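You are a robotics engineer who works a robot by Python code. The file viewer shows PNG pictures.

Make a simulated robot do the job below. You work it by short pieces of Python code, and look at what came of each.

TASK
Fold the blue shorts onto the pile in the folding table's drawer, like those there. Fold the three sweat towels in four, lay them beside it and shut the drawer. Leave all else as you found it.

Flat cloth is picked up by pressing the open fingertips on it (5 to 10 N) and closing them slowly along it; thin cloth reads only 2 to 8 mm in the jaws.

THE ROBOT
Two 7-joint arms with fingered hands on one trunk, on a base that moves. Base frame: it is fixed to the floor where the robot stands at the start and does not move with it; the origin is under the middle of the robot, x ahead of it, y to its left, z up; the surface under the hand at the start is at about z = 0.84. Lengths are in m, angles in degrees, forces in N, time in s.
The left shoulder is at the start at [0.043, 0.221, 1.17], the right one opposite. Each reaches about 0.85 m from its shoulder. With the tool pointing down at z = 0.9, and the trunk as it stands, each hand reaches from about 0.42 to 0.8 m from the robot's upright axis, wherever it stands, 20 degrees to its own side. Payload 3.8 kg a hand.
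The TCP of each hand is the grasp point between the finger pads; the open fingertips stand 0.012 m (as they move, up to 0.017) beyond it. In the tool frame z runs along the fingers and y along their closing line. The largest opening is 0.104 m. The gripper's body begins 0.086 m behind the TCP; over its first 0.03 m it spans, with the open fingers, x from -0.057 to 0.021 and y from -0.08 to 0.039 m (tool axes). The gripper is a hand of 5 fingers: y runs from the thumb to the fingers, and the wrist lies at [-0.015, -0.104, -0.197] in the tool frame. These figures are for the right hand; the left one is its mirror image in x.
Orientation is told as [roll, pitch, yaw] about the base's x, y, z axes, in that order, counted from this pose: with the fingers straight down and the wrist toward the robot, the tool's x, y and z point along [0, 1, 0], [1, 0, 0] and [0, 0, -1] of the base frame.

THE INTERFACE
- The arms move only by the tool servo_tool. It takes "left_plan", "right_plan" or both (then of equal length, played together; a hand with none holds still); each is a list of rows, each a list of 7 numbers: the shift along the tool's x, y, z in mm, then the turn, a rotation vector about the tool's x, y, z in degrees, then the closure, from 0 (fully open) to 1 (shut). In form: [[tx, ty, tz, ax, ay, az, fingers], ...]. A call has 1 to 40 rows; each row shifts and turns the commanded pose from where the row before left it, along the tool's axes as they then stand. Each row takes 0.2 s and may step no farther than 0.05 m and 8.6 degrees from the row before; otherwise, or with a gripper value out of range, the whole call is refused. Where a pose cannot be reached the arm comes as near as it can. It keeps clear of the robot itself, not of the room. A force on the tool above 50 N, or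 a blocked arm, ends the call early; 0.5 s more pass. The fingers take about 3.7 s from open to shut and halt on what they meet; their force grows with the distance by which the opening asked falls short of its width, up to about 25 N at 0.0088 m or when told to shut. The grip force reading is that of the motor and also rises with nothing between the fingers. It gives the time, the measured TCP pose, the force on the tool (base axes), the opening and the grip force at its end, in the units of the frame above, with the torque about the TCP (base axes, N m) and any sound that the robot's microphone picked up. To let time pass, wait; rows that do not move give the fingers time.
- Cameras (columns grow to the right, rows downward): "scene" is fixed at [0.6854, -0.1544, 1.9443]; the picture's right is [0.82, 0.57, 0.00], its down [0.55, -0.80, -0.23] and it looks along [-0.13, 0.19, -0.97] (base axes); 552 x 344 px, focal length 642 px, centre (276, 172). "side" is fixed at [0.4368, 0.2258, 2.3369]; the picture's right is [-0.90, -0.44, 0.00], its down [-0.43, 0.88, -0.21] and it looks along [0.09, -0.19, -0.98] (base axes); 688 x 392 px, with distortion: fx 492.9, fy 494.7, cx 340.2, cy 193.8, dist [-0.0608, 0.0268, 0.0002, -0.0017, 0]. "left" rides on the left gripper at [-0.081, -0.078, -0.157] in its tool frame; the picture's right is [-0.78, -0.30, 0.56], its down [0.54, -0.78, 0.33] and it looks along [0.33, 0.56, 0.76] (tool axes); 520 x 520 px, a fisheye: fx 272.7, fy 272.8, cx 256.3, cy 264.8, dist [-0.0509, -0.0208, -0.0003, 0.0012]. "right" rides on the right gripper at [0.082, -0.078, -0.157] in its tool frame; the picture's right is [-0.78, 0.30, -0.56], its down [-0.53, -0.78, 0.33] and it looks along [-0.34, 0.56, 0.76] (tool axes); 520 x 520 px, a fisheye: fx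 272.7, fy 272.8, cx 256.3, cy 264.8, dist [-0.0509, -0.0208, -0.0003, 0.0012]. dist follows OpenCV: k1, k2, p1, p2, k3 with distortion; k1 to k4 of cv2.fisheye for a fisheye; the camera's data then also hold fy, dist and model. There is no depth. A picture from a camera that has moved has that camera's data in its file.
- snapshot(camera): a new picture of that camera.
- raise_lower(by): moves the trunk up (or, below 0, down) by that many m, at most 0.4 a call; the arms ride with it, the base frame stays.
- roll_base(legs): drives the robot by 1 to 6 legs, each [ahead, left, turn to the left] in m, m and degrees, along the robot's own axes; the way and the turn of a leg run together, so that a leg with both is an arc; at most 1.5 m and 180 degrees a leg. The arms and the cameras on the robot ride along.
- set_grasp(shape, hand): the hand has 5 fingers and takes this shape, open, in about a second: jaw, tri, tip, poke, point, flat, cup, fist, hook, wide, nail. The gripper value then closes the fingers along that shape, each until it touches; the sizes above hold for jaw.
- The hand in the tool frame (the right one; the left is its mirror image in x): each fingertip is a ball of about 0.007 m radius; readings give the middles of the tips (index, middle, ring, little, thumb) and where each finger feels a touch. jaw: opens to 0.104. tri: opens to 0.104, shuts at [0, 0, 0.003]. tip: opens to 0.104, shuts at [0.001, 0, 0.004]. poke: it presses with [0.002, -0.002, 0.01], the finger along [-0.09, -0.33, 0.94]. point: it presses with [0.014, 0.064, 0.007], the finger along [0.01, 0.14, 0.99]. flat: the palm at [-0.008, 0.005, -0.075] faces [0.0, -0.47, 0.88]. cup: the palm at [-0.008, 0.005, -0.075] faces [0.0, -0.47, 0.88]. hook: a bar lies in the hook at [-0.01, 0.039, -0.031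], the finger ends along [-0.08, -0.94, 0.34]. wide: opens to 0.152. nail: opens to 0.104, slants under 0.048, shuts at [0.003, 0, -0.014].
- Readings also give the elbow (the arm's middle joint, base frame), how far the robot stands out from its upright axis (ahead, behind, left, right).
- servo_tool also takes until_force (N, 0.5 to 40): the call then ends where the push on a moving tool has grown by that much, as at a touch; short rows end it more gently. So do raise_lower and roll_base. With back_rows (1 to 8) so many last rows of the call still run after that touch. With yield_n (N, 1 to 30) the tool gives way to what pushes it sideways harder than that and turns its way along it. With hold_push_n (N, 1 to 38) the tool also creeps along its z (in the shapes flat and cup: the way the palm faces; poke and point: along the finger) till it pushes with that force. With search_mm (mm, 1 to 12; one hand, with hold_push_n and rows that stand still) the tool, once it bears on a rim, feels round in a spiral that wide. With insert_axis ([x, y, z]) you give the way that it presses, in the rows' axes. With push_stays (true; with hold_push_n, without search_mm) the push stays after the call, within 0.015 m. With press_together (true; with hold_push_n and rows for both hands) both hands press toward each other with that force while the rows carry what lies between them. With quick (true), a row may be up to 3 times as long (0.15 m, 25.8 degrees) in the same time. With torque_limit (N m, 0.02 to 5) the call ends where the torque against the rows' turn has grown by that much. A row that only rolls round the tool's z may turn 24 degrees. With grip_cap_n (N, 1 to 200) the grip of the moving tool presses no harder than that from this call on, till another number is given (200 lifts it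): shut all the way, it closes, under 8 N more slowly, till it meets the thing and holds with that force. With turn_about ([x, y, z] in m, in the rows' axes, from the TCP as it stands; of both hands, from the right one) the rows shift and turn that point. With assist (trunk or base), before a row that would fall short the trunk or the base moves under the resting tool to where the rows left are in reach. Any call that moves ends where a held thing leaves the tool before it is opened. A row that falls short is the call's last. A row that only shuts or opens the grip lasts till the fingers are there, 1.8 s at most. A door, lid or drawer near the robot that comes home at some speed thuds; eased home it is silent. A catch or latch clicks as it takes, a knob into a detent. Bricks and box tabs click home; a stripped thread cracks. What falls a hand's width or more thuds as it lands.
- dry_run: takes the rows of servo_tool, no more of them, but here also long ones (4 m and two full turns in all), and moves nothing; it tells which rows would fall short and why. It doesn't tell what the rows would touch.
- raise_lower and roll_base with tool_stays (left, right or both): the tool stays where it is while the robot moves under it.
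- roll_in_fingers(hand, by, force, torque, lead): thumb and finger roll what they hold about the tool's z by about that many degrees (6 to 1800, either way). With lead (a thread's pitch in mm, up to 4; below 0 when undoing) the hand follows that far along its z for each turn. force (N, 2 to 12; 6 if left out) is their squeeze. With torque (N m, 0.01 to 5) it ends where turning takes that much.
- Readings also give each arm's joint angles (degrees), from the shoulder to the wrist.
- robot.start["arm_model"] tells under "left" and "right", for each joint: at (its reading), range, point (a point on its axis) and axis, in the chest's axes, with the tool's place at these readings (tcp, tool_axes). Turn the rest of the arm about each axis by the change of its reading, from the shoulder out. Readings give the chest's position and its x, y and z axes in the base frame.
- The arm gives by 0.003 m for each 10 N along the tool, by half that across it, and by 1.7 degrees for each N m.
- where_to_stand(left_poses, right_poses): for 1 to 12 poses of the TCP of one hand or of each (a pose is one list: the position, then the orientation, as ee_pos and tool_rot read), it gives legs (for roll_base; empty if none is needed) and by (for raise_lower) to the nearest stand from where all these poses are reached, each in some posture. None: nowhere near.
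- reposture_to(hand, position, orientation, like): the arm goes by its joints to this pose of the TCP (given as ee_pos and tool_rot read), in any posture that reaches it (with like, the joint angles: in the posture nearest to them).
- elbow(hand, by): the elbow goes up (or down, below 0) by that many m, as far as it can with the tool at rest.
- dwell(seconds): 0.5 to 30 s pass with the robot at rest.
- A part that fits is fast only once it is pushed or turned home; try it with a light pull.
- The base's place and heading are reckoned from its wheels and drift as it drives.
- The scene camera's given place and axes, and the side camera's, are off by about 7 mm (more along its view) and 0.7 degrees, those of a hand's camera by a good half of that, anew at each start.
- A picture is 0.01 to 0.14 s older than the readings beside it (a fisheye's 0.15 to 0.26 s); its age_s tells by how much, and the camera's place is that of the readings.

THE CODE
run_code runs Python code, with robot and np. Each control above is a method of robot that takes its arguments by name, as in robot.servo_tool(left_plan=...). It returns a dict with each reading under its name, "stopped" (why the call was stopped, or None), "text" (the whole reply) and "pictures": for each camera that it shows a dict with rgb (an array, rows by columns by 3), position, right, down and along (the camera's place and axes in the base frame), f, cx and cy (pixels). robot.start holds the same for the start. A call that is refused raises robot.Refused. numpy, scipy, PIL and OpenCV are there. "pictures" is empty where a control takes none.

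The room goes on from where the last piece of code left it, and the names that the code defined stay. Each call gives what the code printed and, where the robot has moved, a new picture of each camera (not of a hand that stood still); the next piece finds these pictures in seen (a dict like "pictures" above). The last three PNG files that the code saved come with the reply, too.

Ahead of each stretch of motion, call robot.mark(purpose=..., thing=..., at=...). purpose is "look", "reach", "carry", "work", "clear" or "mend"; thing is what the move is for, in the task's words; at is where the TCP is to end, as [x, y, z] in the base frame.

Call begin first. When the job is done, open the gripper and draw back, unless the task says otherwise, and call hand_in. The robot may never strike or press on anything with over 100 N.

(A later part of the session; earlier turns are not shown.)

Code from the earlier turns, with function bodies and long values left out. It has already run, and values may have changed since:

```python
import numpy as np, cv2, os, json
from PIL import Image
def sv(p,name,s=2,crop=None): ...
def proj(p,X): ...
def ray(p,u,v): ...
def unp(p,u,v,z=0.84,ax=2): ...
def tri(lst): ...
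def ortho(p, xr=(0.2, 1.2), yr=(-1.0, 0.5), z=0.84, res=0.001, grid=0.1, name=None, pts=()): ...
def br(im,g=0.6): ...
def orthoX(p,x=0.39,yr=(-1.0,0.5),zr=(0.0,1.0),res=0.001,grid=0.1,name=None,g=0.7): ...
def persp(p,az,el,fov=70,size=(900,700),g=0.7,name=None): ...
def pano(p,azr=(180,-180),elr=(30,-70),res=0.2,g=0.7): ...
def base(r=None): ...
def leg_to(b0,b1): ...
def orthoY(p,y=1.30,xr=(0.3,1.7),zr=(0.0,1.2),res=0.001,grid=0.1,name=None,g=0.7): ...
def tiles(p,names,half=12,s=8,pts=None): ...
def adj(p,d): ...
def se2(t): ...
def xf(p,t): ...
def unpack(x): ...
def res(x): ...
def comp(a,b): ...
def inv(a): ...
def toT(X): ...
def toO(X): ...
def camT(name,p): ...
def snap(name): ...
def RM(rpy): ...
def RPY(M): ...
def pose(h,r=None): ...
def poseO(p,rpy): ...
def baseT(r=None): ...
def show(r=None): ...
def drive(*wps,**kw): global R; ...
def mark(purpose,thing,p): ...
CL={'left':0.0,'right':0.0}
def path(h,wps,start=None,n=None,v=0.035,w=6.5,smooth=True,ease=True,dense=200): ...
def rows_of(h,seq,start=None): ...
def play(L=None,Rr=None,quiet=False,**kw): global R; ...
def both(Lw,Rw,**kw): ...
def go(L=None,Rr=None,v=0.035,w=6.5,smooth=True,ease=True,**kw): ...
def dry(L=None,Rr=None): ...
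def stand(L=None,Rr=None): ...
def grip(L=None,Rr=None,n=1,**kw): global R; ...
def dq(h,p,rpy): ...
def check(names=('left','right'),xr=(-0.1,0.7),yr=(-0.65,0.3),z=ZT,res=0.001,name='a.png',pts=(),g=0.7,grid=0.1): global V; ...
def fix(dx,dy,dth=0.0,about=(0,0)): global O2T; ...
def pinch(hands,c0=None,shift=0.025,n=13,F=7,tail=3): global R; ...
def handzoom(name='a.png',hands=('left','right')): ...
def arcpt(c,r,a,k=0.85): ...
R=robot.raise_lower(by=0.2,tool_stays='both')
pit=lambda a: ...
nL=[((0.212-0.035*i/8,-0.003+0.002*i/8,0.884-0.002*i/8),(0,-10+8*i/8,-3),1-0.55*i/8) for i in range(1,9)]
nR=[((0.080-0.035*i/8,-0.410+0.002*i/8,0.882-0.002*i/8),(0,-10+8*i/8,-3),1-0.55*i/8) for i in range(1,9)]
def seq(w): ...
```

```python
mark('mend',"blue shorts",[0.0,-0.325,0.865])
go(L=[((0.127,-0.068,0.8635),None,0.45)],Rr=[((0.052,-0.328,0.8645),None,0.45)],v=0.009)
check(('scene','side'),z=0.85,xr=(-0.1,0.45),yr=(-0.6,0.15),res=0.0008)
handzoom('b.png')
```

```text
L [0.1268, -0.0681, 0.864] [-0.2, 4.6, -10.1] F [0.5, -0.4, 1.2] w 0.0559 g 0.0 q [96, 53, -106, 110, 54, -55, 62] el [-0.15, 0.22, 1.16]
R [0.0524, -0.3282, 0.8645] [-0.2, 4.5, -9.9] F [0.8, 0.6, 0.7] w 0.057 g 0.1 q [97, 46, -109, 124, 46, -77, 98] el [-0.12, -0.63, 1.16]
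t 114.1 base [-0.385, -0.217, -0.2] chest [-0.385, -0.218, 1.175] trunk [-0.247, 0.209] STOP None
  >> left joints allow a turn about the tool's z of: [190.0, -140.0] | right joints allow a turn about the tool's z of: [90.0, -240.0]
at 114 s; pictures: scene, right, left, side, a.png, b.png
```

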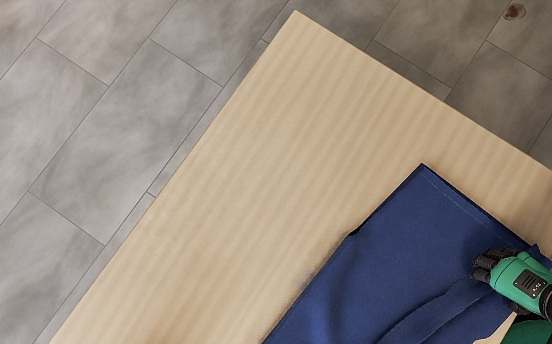

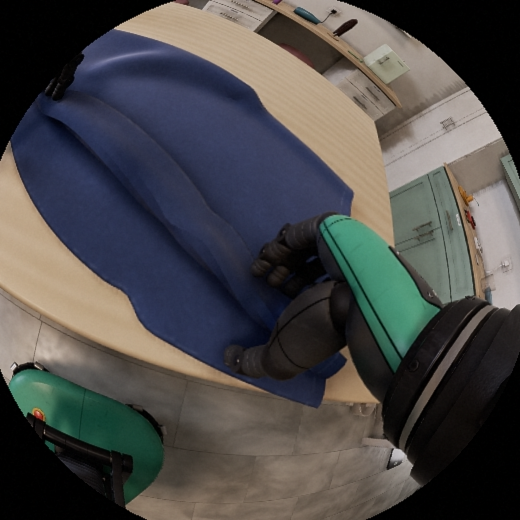

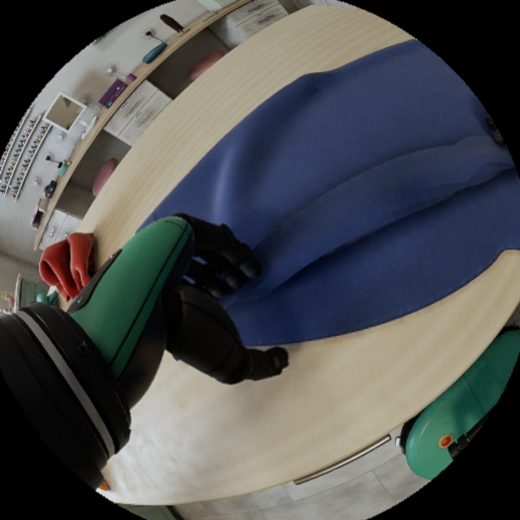

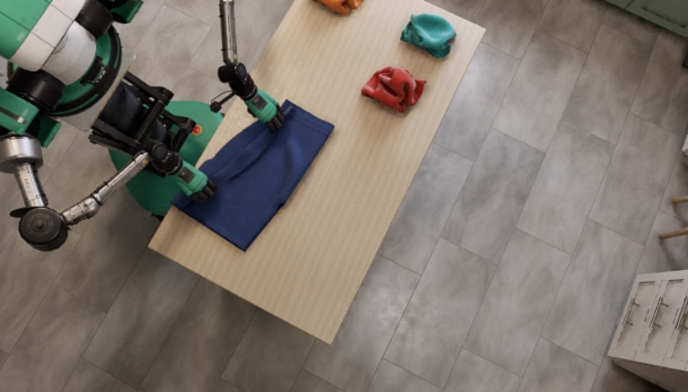

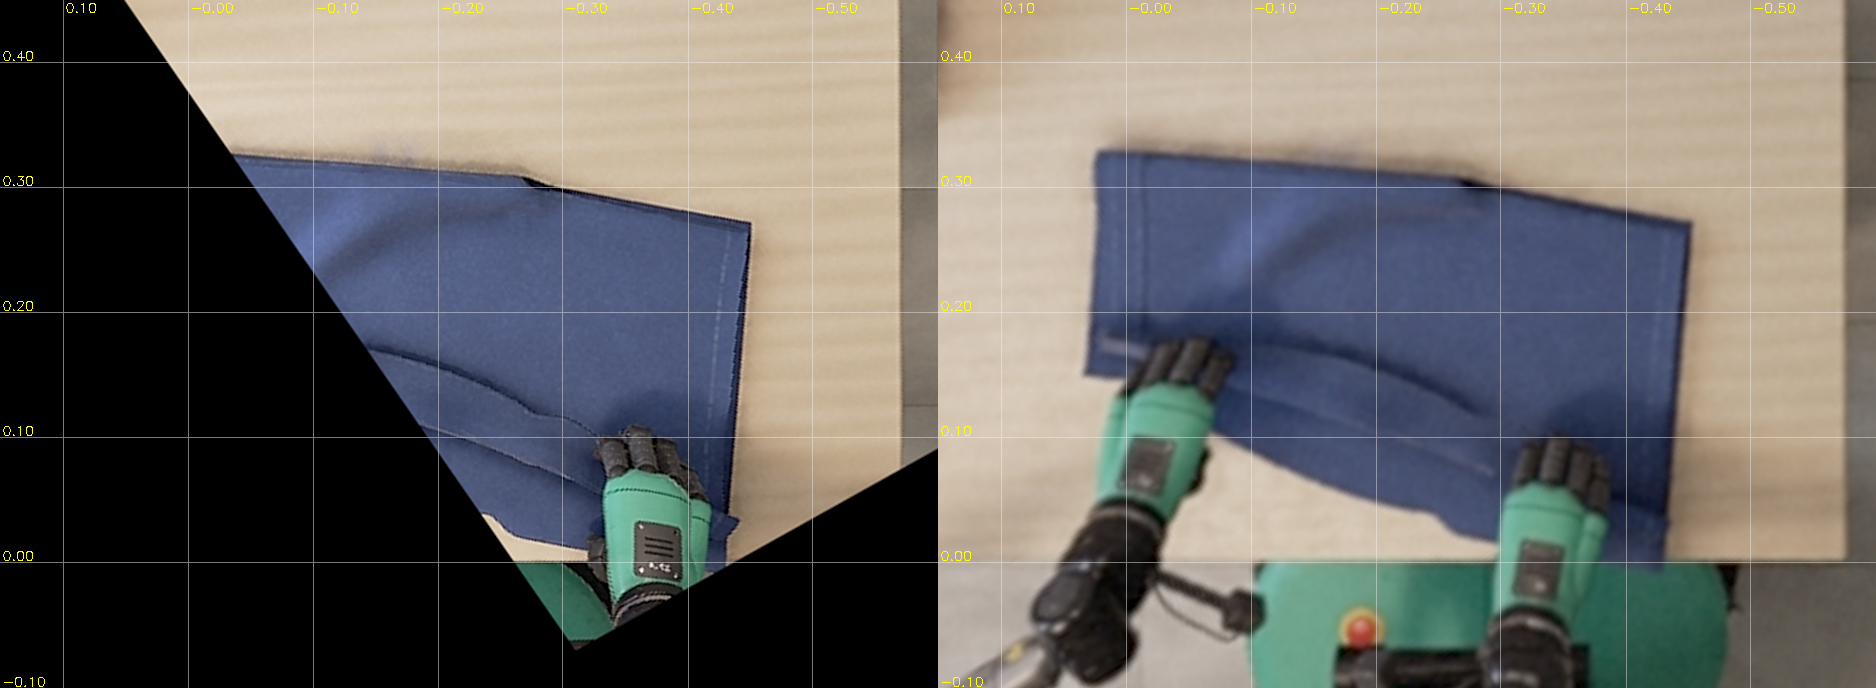

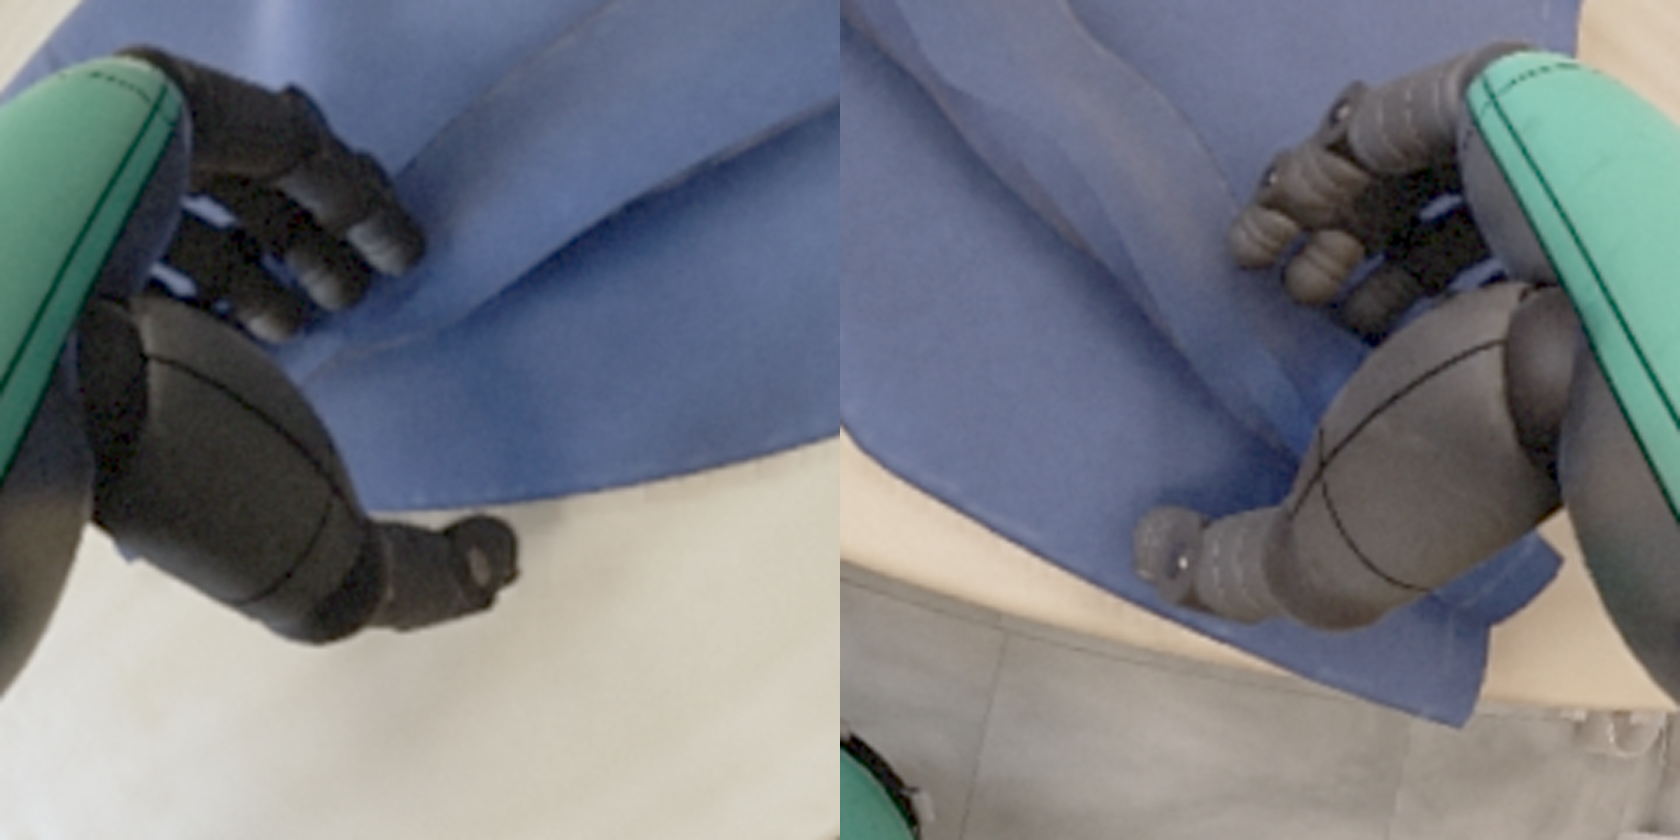

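```python
go(L=[((0.072,-0.060,0.8635),None,0.45)],Rr=[((-0.018,-0.320,0.8645),None,0.45)],v=0.009)
check(('scene','side'),z=0.85,xr=(-0.1,0.45),yr=(-0.6,0.15),res=0.0008)
```

```text
L [0.0721, -0.0607, 0.8637] [-0.2, 4.7, -10.1] F [-0.1, -0.0, 0.1] w 0.0566 g 0.1 q [97, 60, -109, 123, 49, -58, 67] el [-0.17, 0.24, 1.16]
R [-0.0187, -0.3195, 0.8655] [0.0, 4.8, -9.9] F [0.4, 0.3, -0.1] w 0.0566 g 0.1 q [97, 47, -112, 137, 43, -84, 108] el [-0.13, -0.64, 1.16]
t 117.3 base [-0.385, -0.217, -0.2] chest [-0.385, -0.218, 1.175] trunk [-0.247, 0.209] STOP None
  >> left joints allow a turn about the tool's z of: [210.0, -120.0] | right joints allow a turn about the tool's z of: [70.0, -260.0]
at 117 s; pictures: scene, right, left, side, a.png
```

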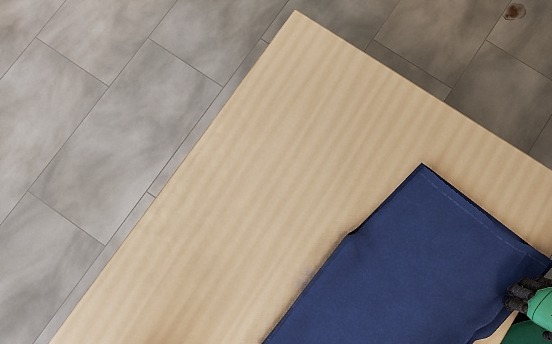

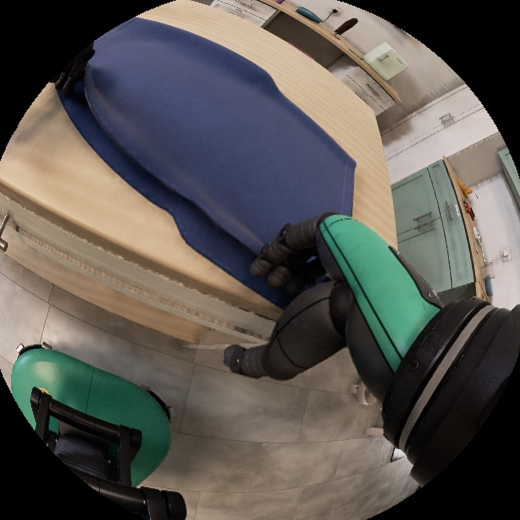

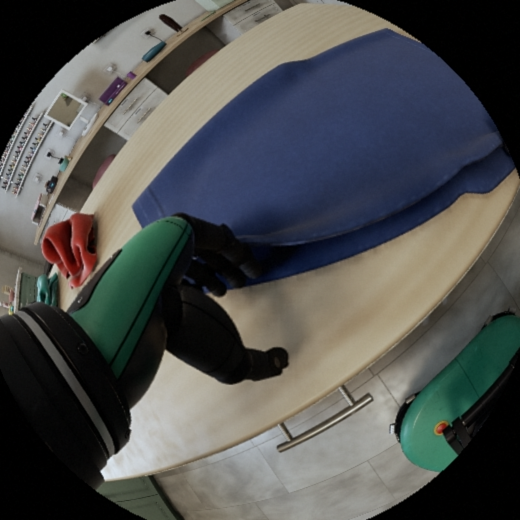

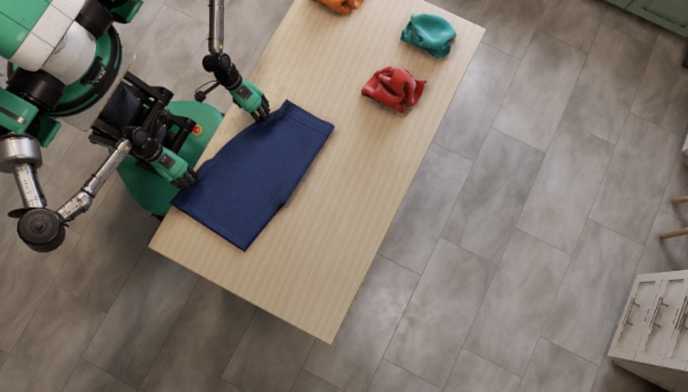

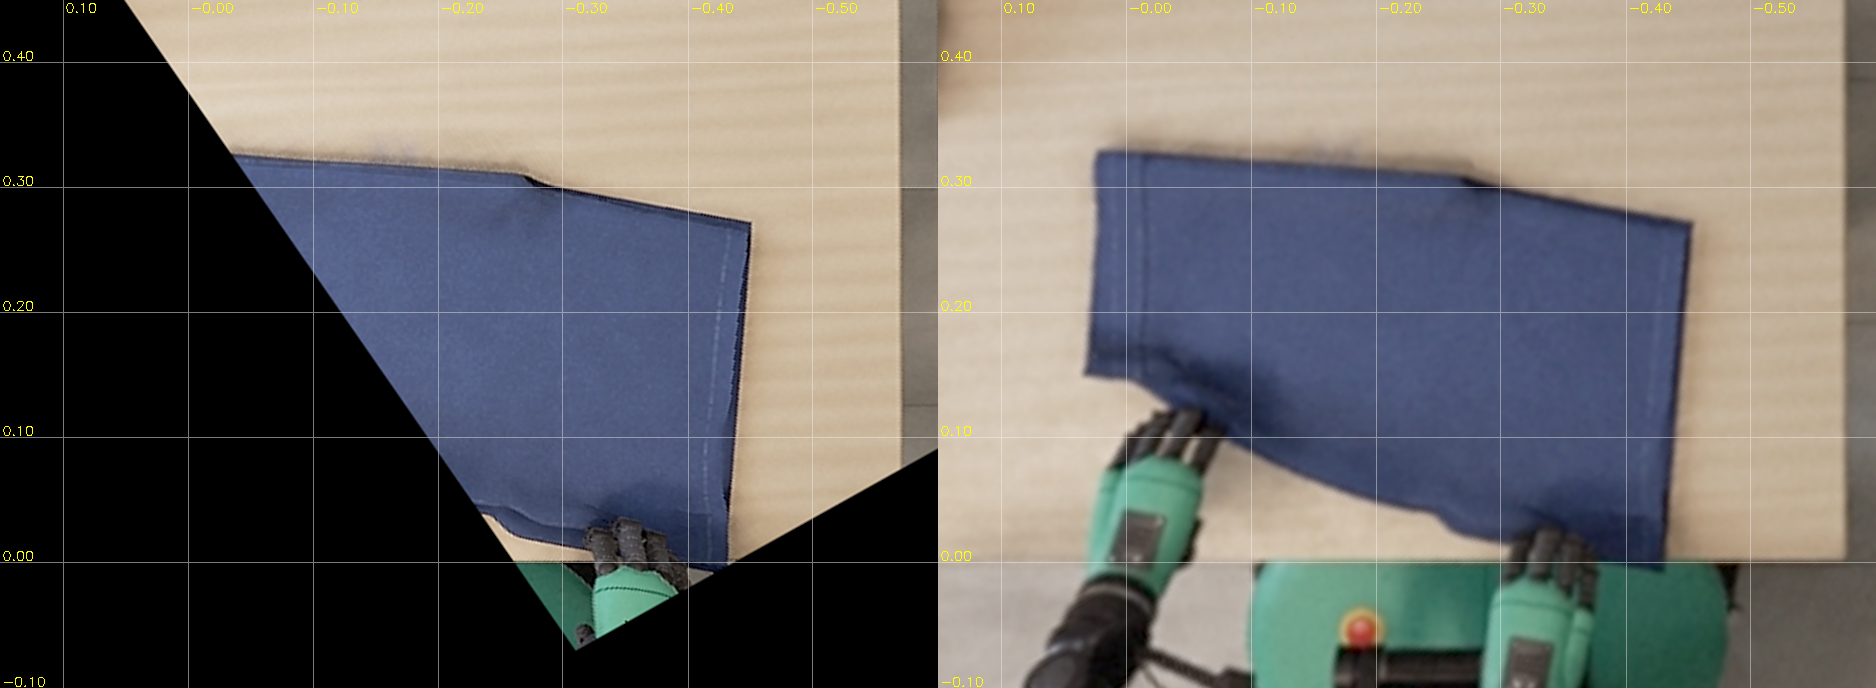

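```python
mark('reach',"blue shorts' waistband",[0.225,-0.005,0.87])
go(L=[((0.055,-0.058,0.868),None,0.45),((0.05,-0.02,0.92),(0,0,-5),0.45),((0.06,0.10,1.01),(0,0,0),0.42)],
   Rr=[((-0.033,-0.318,0.872),None,0.45),((-0.02,-0.31,0.93),(0,0,15),0.42),((0.08,-0.22,0.97),(0,0,60),0.38)],quiet=True)
drive((-0.30,-0.17,0))
check(('scene','side','left','right'),z=0.846,xr=(-0.1,0.7),yr=(-0.65,0.3))
```

```text
L [0.1466, 0.1461, 1.0124] [0.1, 0.2, 0.1] F [0.0, -0.2, 0.3] w 0.0593 g 0.1 q [109, 90, -95, 129, 70, -67, 43] el [-0.23, 0.34, 1.18]
R [0.1664, -0.1727, 0.9706] [0.0, 0.0, 60.0] F [-0.1, -0.1, 0.0] w 0.0635 g 0.1 q [108, 41, -103, 110, 89, -45, 11] el [-0.02, -0.56, 1.21]
t 122.2 base [-0.299, -0.171, -0.0] chest [-0.299, -0.171, 1.176] trunk [-0.248, 0.208] STOP None
at 122 s; pictures: scene, right, left, side, a.png
```

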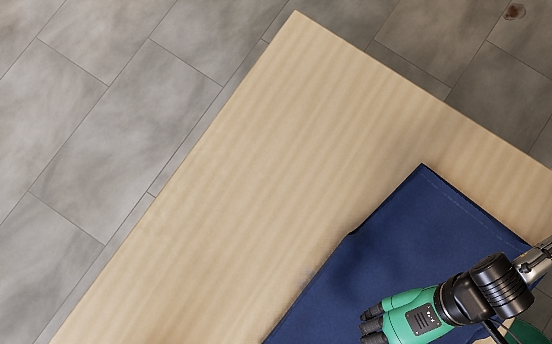

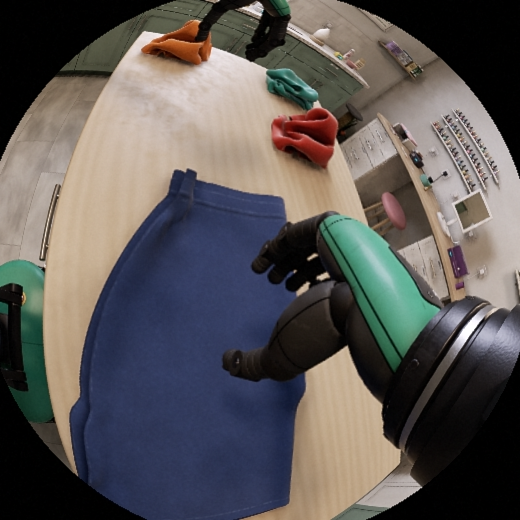

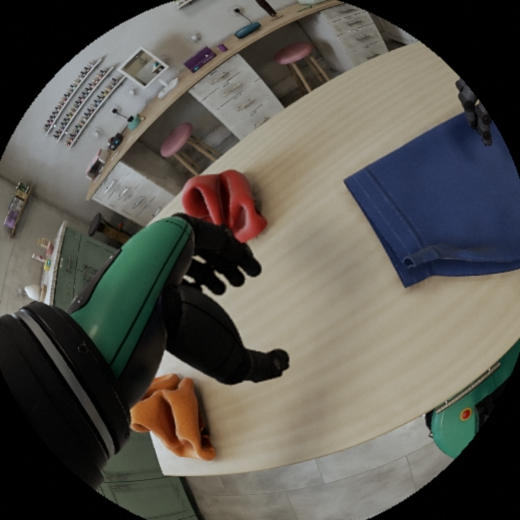

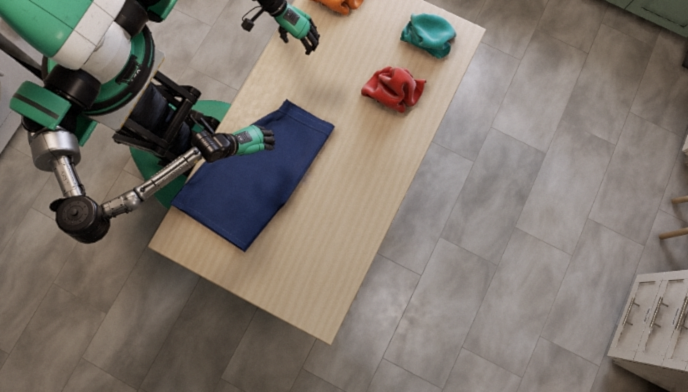

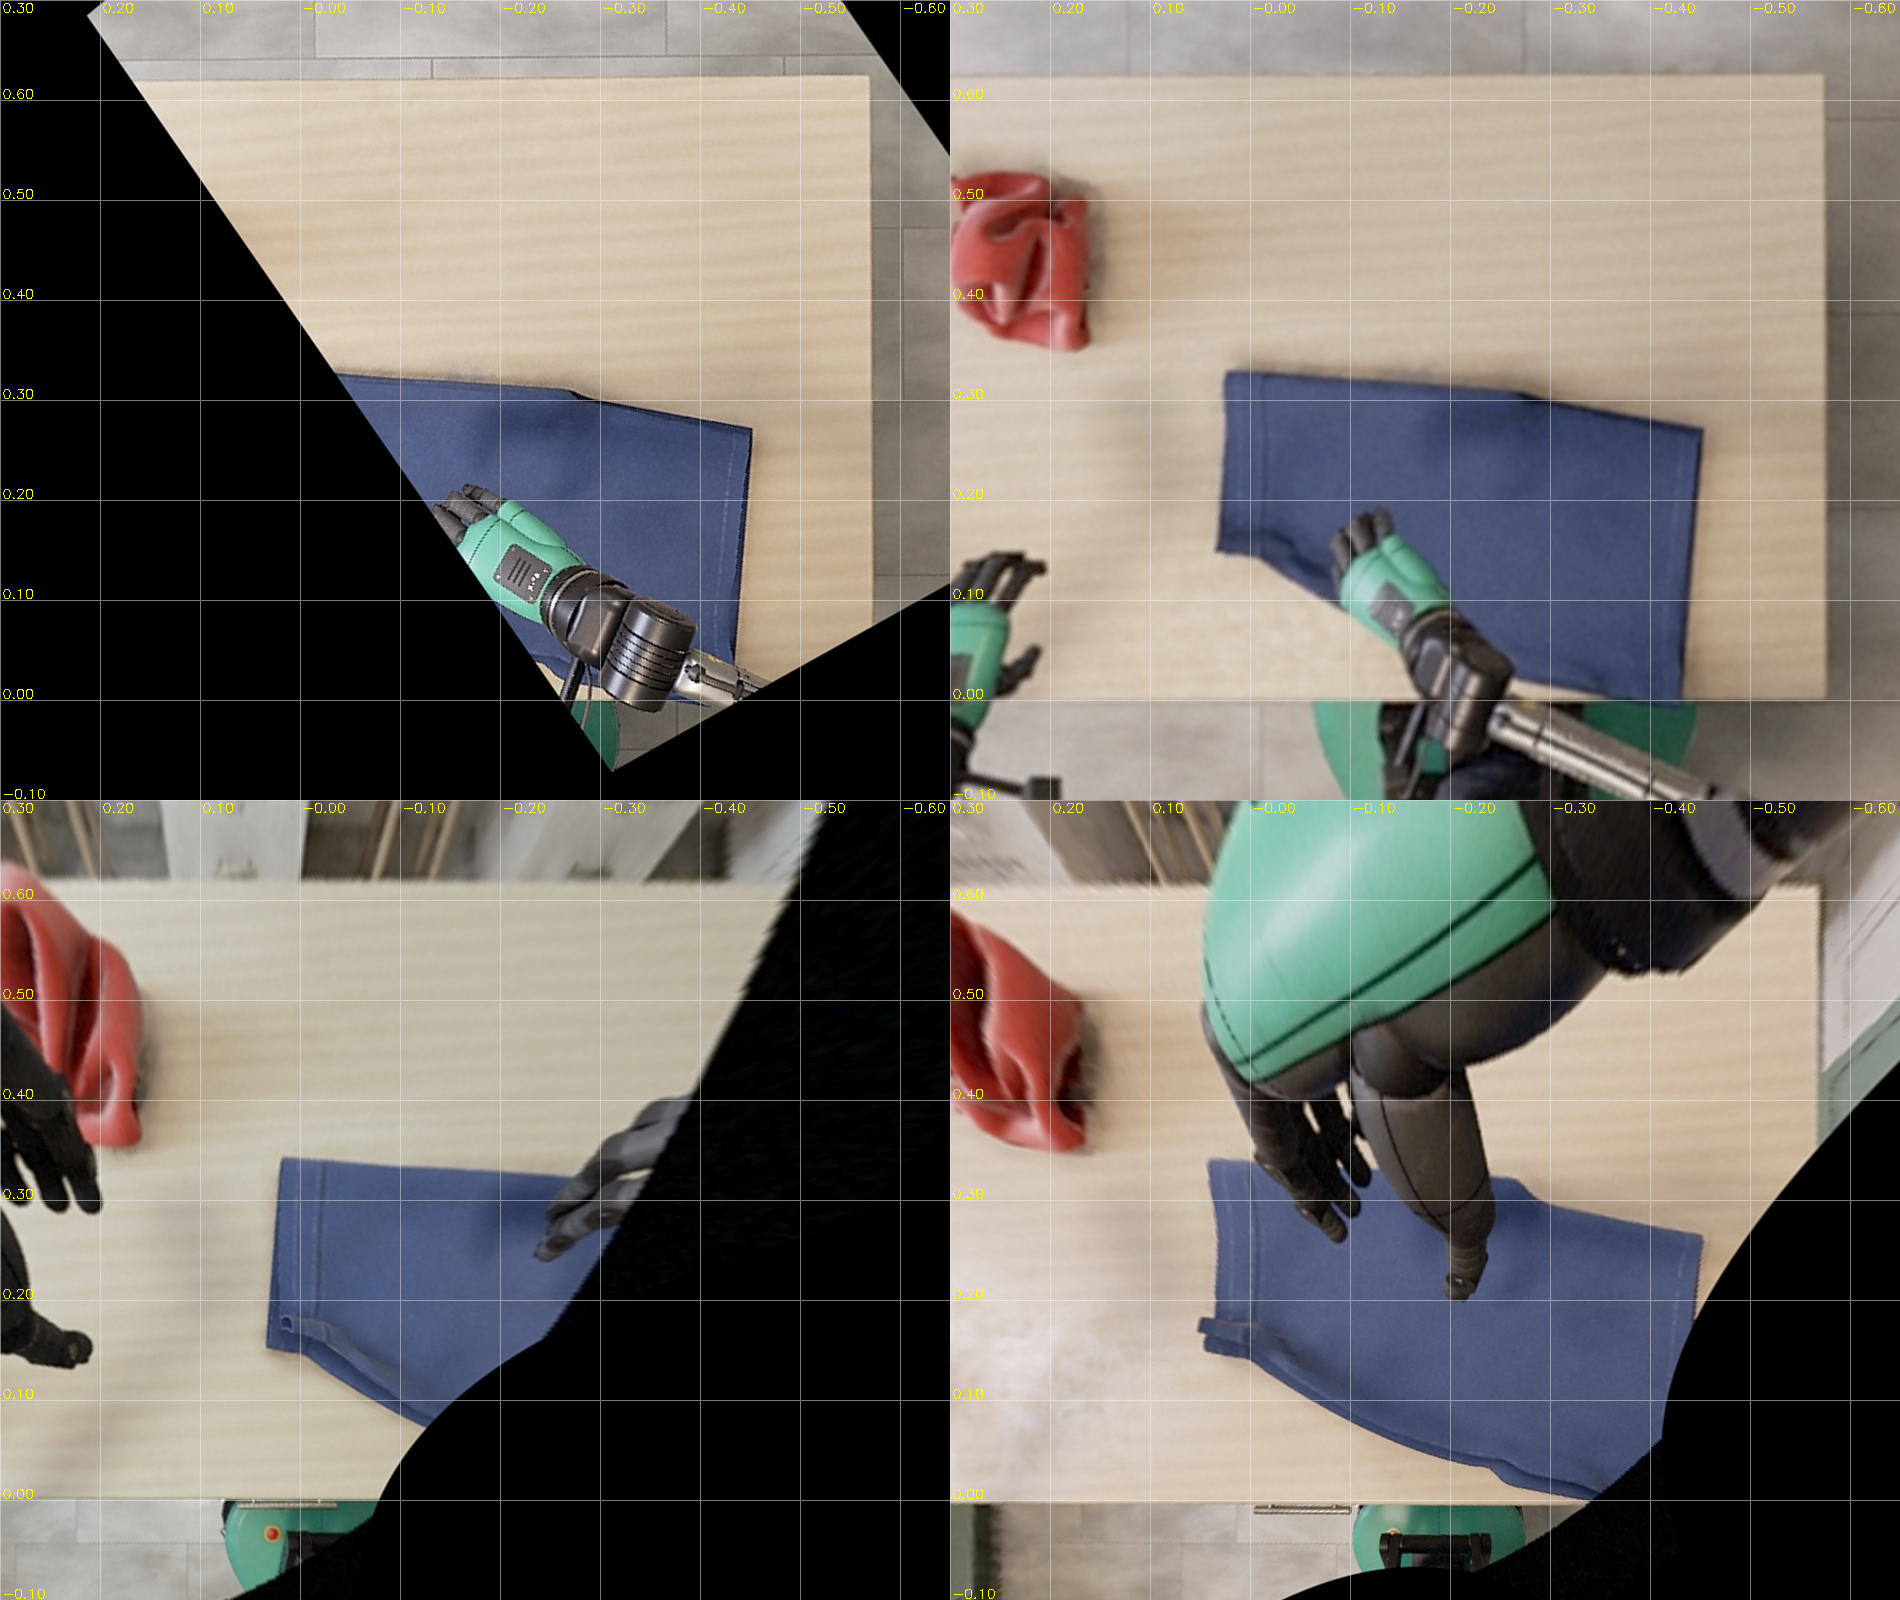

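```python
def zoomat(pt,cams=('left','right'),half=40,s=10,name='a.png',g=0.55,fresh=True):
    ims=[]
    for c in cams:
        p=snap(c) if isinstance(c,str) else c; u,v=np.round(proj(p,pt)).astype(int)
        pad=cv2.copyMakeBorder(p['rgb'],600,600,600,600,cv2.BORDER_CONSTANT)
        u=int(np.clip(u,-500,1000)); v=int(np.clip(v,-500,800))
        t=cv2.resize(br(pad[v+600-half:v+600+half,u+600-half:u+600+half],g),None,fx=s,fy=s,interpolation=cv2.INTER_CUBIC)
        cv2.putText(t,'origin %d,%d x%g'%(u-half,v-half,s),(4,16),0,0.55,(255,255,0),1); ims.append(t)
    if len(ims)==4: im=np.vstack([np.hstack(ims[:2]),np.hstack(ims[2:])])
    else: im=np.hstack(ims)
    Image.fromarray(im).save(name)
zoomat((0.17,0.0,0.85))
```

```text
at 122 s; pictures: a.png
```

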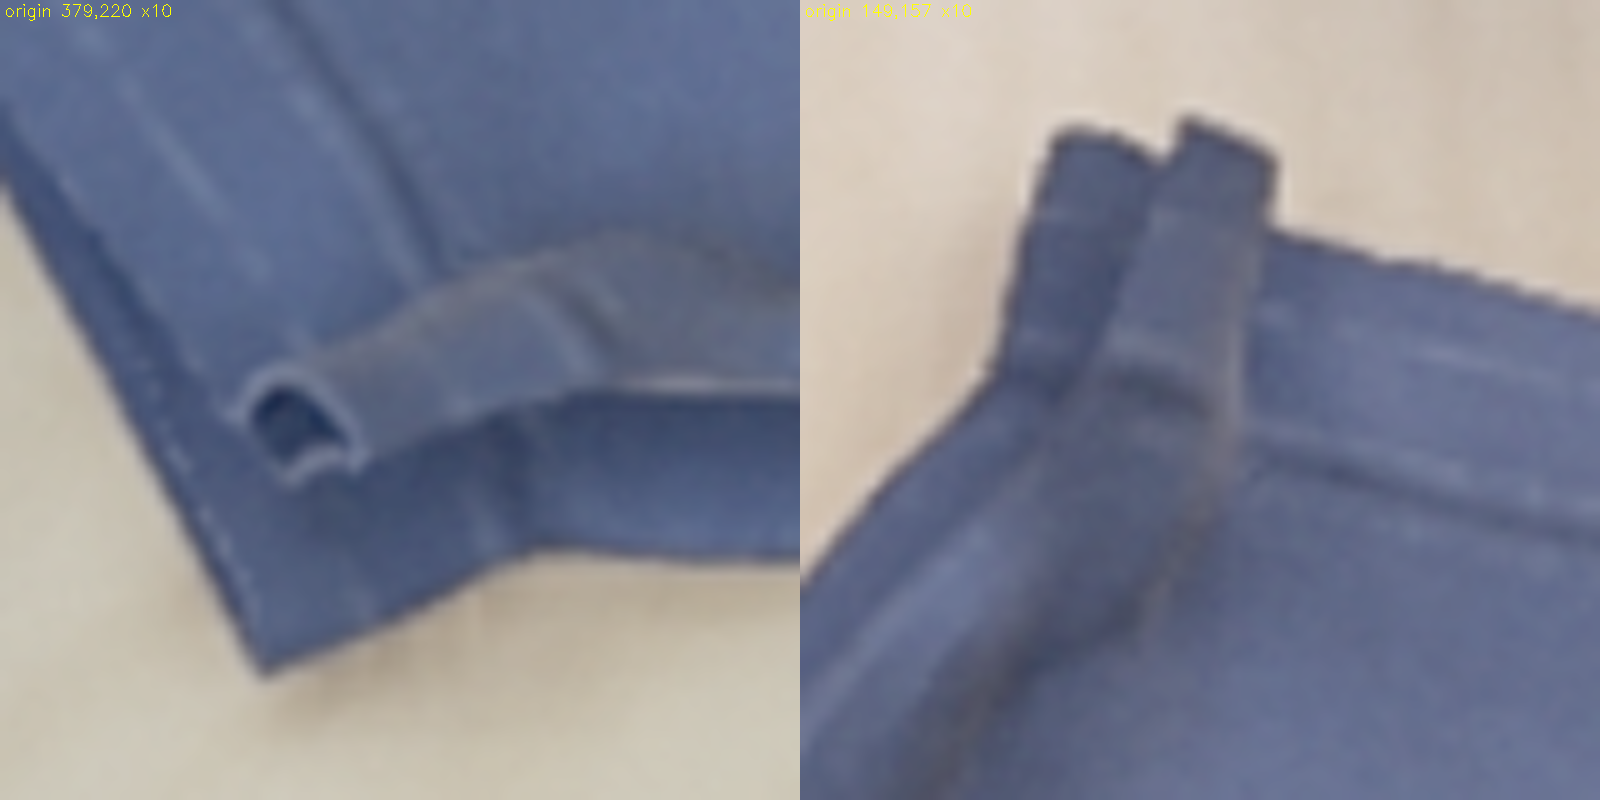

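```python
PW=np.array([0.225,-0.004,0.875]); RW=(0,5,87)
r=dry(Rr=[(PW+[0,0,0.04],RW),(PW-[0,0,0.02],RW),((0.214,-0.21,1.02),RW),((0.203,-0.39,0.88),RW),((0.2,-0.48,0.865),RW)])
def press(hands,F=7,n=6):
    global R
    pl={h+'_plan':[[0,0,0,0,0,0,CL[h]]]*n for h in hands}
    R=robot.servo_tool(**pl,hold_push_n=F); show(); return R
if 'every row' in r['text']:
    go(Rr=[(PW+[-0.005,-0.02,0.045],RW,0.38),(PW-[0,0,0.008],RW,0.38)],quiet=True)
    press(['right'])
    zoomat((0.225,0.0,0.85),half=70,s=6)
```

```text
every row is in reach
right fingertips at the last pose, as now bent (base frame): [[0.834, 0.215, 0.858], [0.817, 0.217, 0.857], [0.801, 0.217, 0.861], [0.785, 0.216, 0.873], [0.835, 0.294, 0.865]]
L [0.1478, 0.1466, 1.011] [0.1, 0.3, 0.1] F [0.2, 0.1, 0.2] w 0.0593 g 0.1 q [109, 90, -95, 129, 70, -67, 43] el [-0.23, 0.34, 1.18]
R [0.226, -0.0037, 0.8592] [0.1, 4.4, 86.9] F [0.7, -0.5, 7.2] w 0.0631 g 0.0 q [86, -4, -94, 50, 105, -54, -40] el [0.03, -0.34, 1.12]
t 125.8 base [-0.299, -0.171, -0.0] chest [-0.298, -0.171, 1.176] trunk [-0.248, 0.208] STOP None
  >> left_mean force: [-0.19, -0.08, 0.19] | right_mean force: [-0.09, 0.22, 3.29] | right_touch: [[0.0102, 0.0416, 0.0104], [-0.0081, 0.0375, 0.0121], -, -, -] | right joints allow a turn about the tool's z of: [110.0, -10.0]
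at 126 s; pictures: scene, right, side, a.png
```

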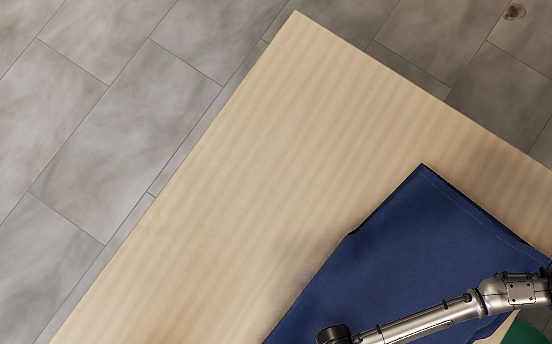

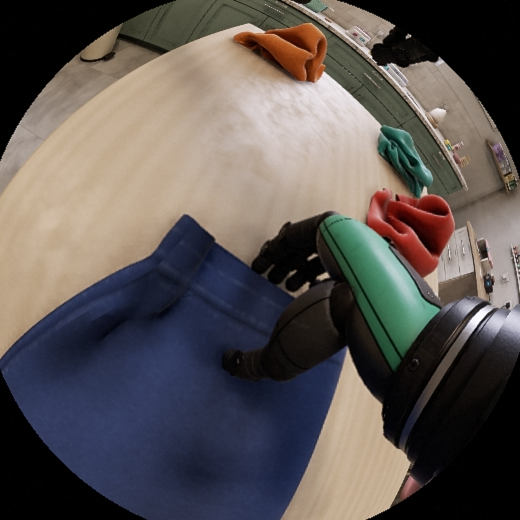

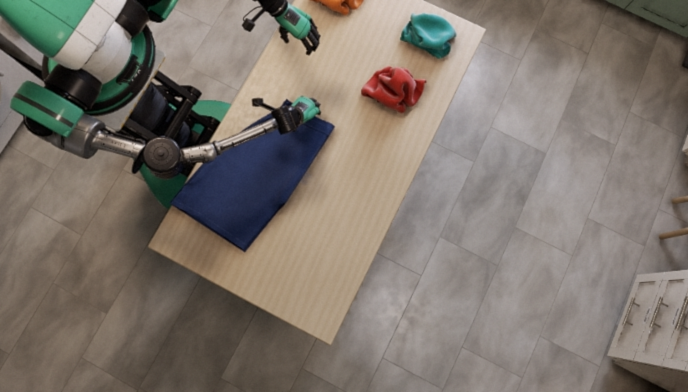

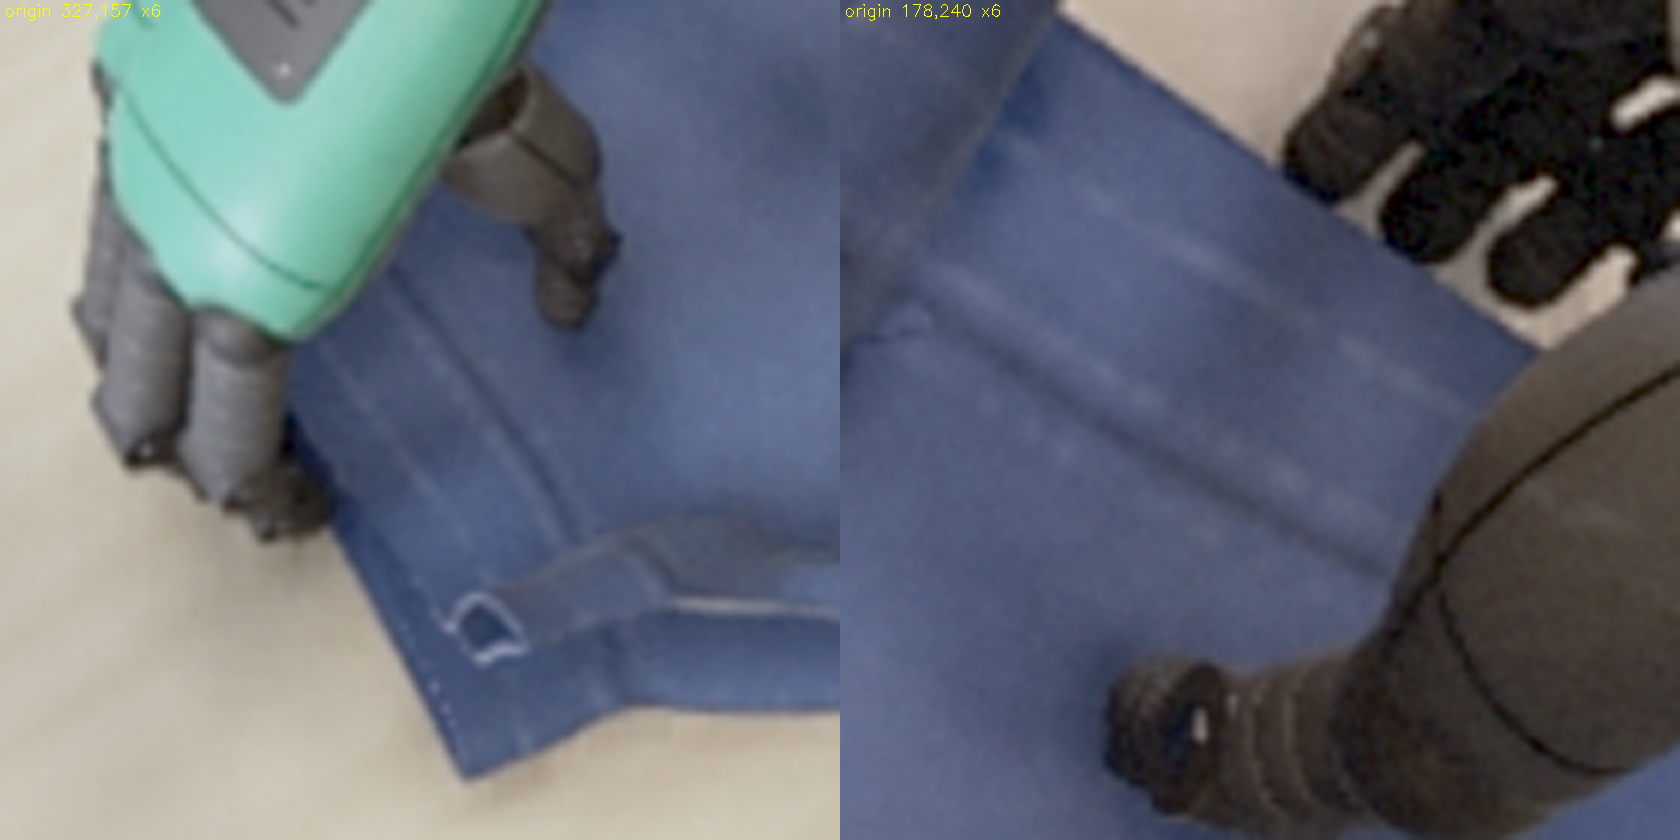

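```python
mark('work',"blue shorts' waistband",[0.225,-0.03,0.858])
n=14; c=0.38
rows=[[0,0,0,-1.5,0,0,c]]*2+[[0,-26/n,0,0,0,0,c+(1-c)*(i+1)/n] for i in range(n)]+[[0,0,0,0,0,0,1.0]]*2
R=robot.servo_tool(right_plan=rows,hold_push_n=7); CL['right']=1.0; show()
zoomat((0.225,-0.03,0.86),half=70,s=6)
```

```text
L [0.1474, 0.1473, 1.0112] [0.1, 0.3, 0.1] F [0.0, 0.0, 0.2] w 0.0593 g 0.1 q [109, 90, -95, 129, 70, -67, 43] el [-0.23, 0.34, 1.18]
R [0.2244, -0.0293, 0.8569] [-0.1, 1.7, 86.9] F [-0.3, 2.7, 6.7] w 0.0163 g 24.5 q [85, 4, -93, 59, 104, -52, -40] el [0.03, -0.38, 1.11]
t 129.6 base [-0.299, -0.171, 0.1] chest [-0.298, -0.17, 1.176] trunk [-0.248, 0.208] STOP None
  >> left_mean force: [-0.04, 0.0, 0.19] | right_mean force: [0.13, -2.52, 6.5] | right joints allow a turn about the tool's z of: [130.0, -20.0]
at 130 s; pictures: scene, right, side, a.png
```

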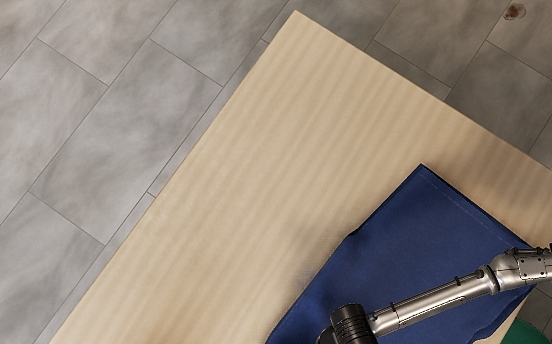

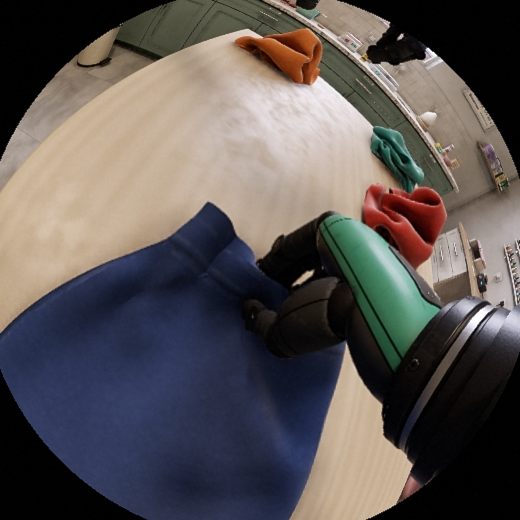

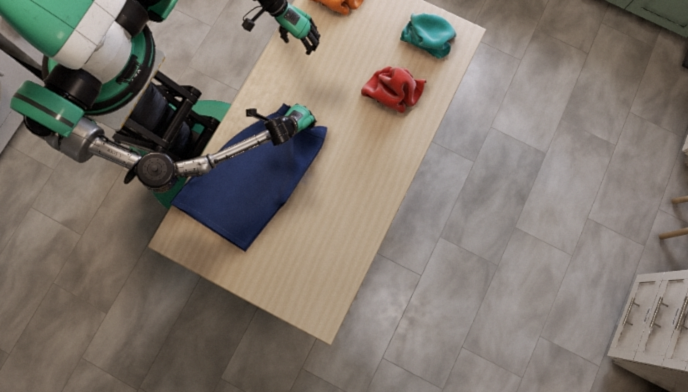

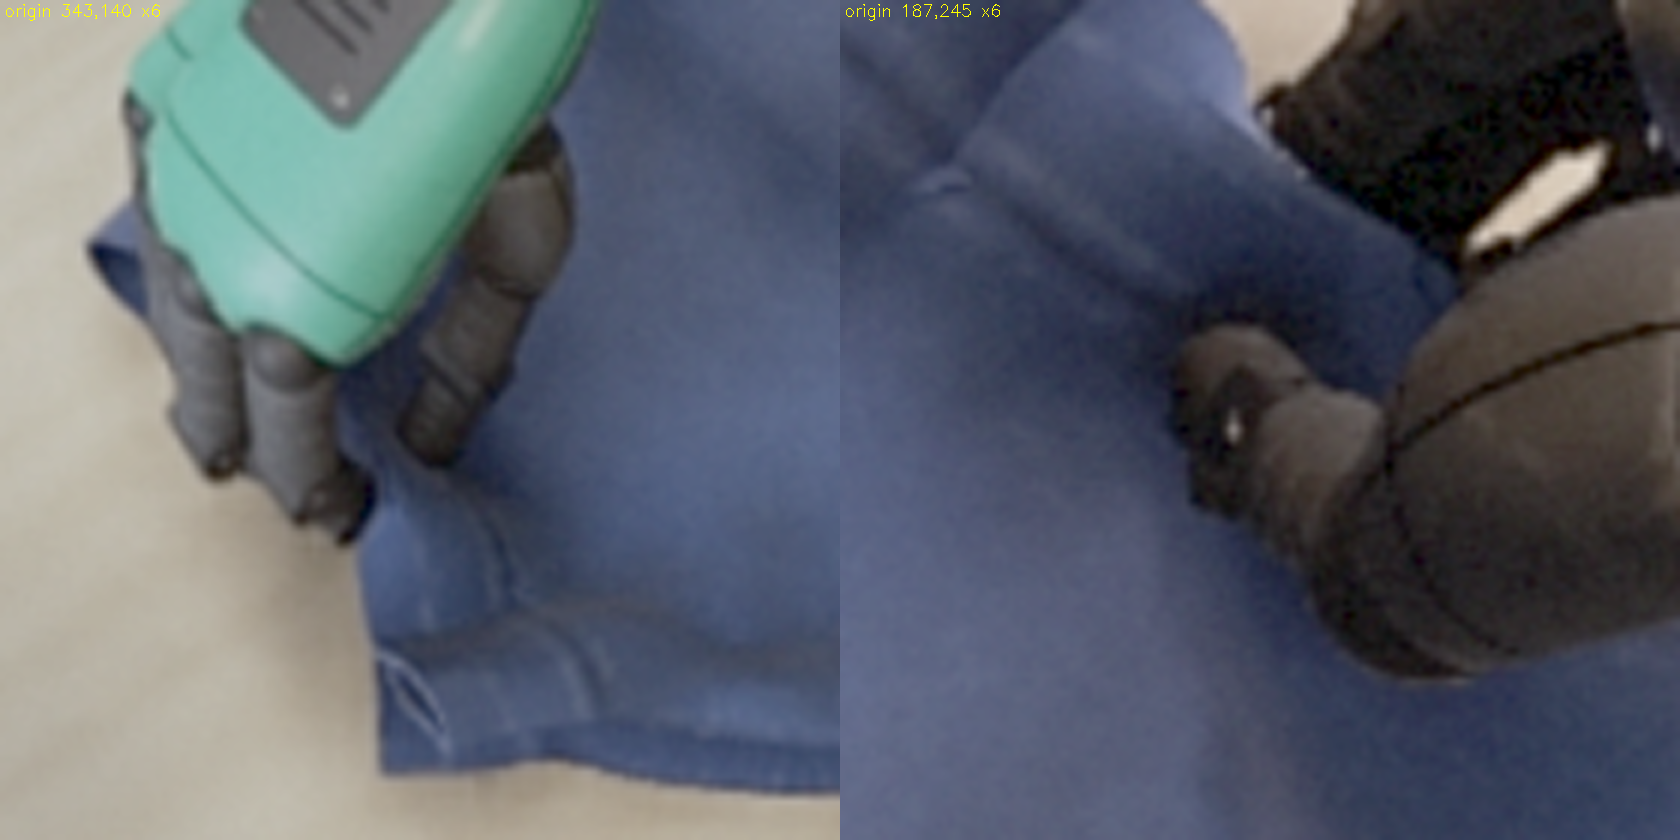

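```python
p0,_=pose('right'); dv=np.array([-0.058,-0.998,0]); r2=0.185; c2=p0+dv*r2
def arc2(a,k=0.85): a=np.radians(a); return c2-dv*r2*np.cos(a)+np.array([0,0,k*r2*np.sin(a)])
mark('work',"blue shorts",arc2(170))
go(Rr=[(arc2(a),(0,2-a*0.1,87),1) for a in (15,35,55,75)],v=0.024)
zoomat(arc2(75)-[0,0,0.05],half=120,s=3.5)
```

```text
L [0.1481, 0.147, 1.011] [0.1, 0.3, 0.1] F [0.0, -0.1, 0.3] w 0.0593 g 0.1 q [109, 90, -95, 129, 70, -67, 43] el [-0.23, 0.34, 1.18]
R [0.2172, -0.1672, 1.0054] [0.3, -5.3, 87.1] F [-0.2, 0.3, -0.9] w 0.0091 g 25.1 q [93, 33, -82, 86, 113, -62, -41] el [0.0, -0.53, 1.16]
t 132.5 base [-0.299, -0.171, 0.1] chest [-0.297, -0.17, 1.176] trunk [-0.248, 0.208] STOP None
  >> right joints allow a turn about the tool's z of: [220.0, -80.0]
at 133 s; pictures: scene, right, side, a.png
```

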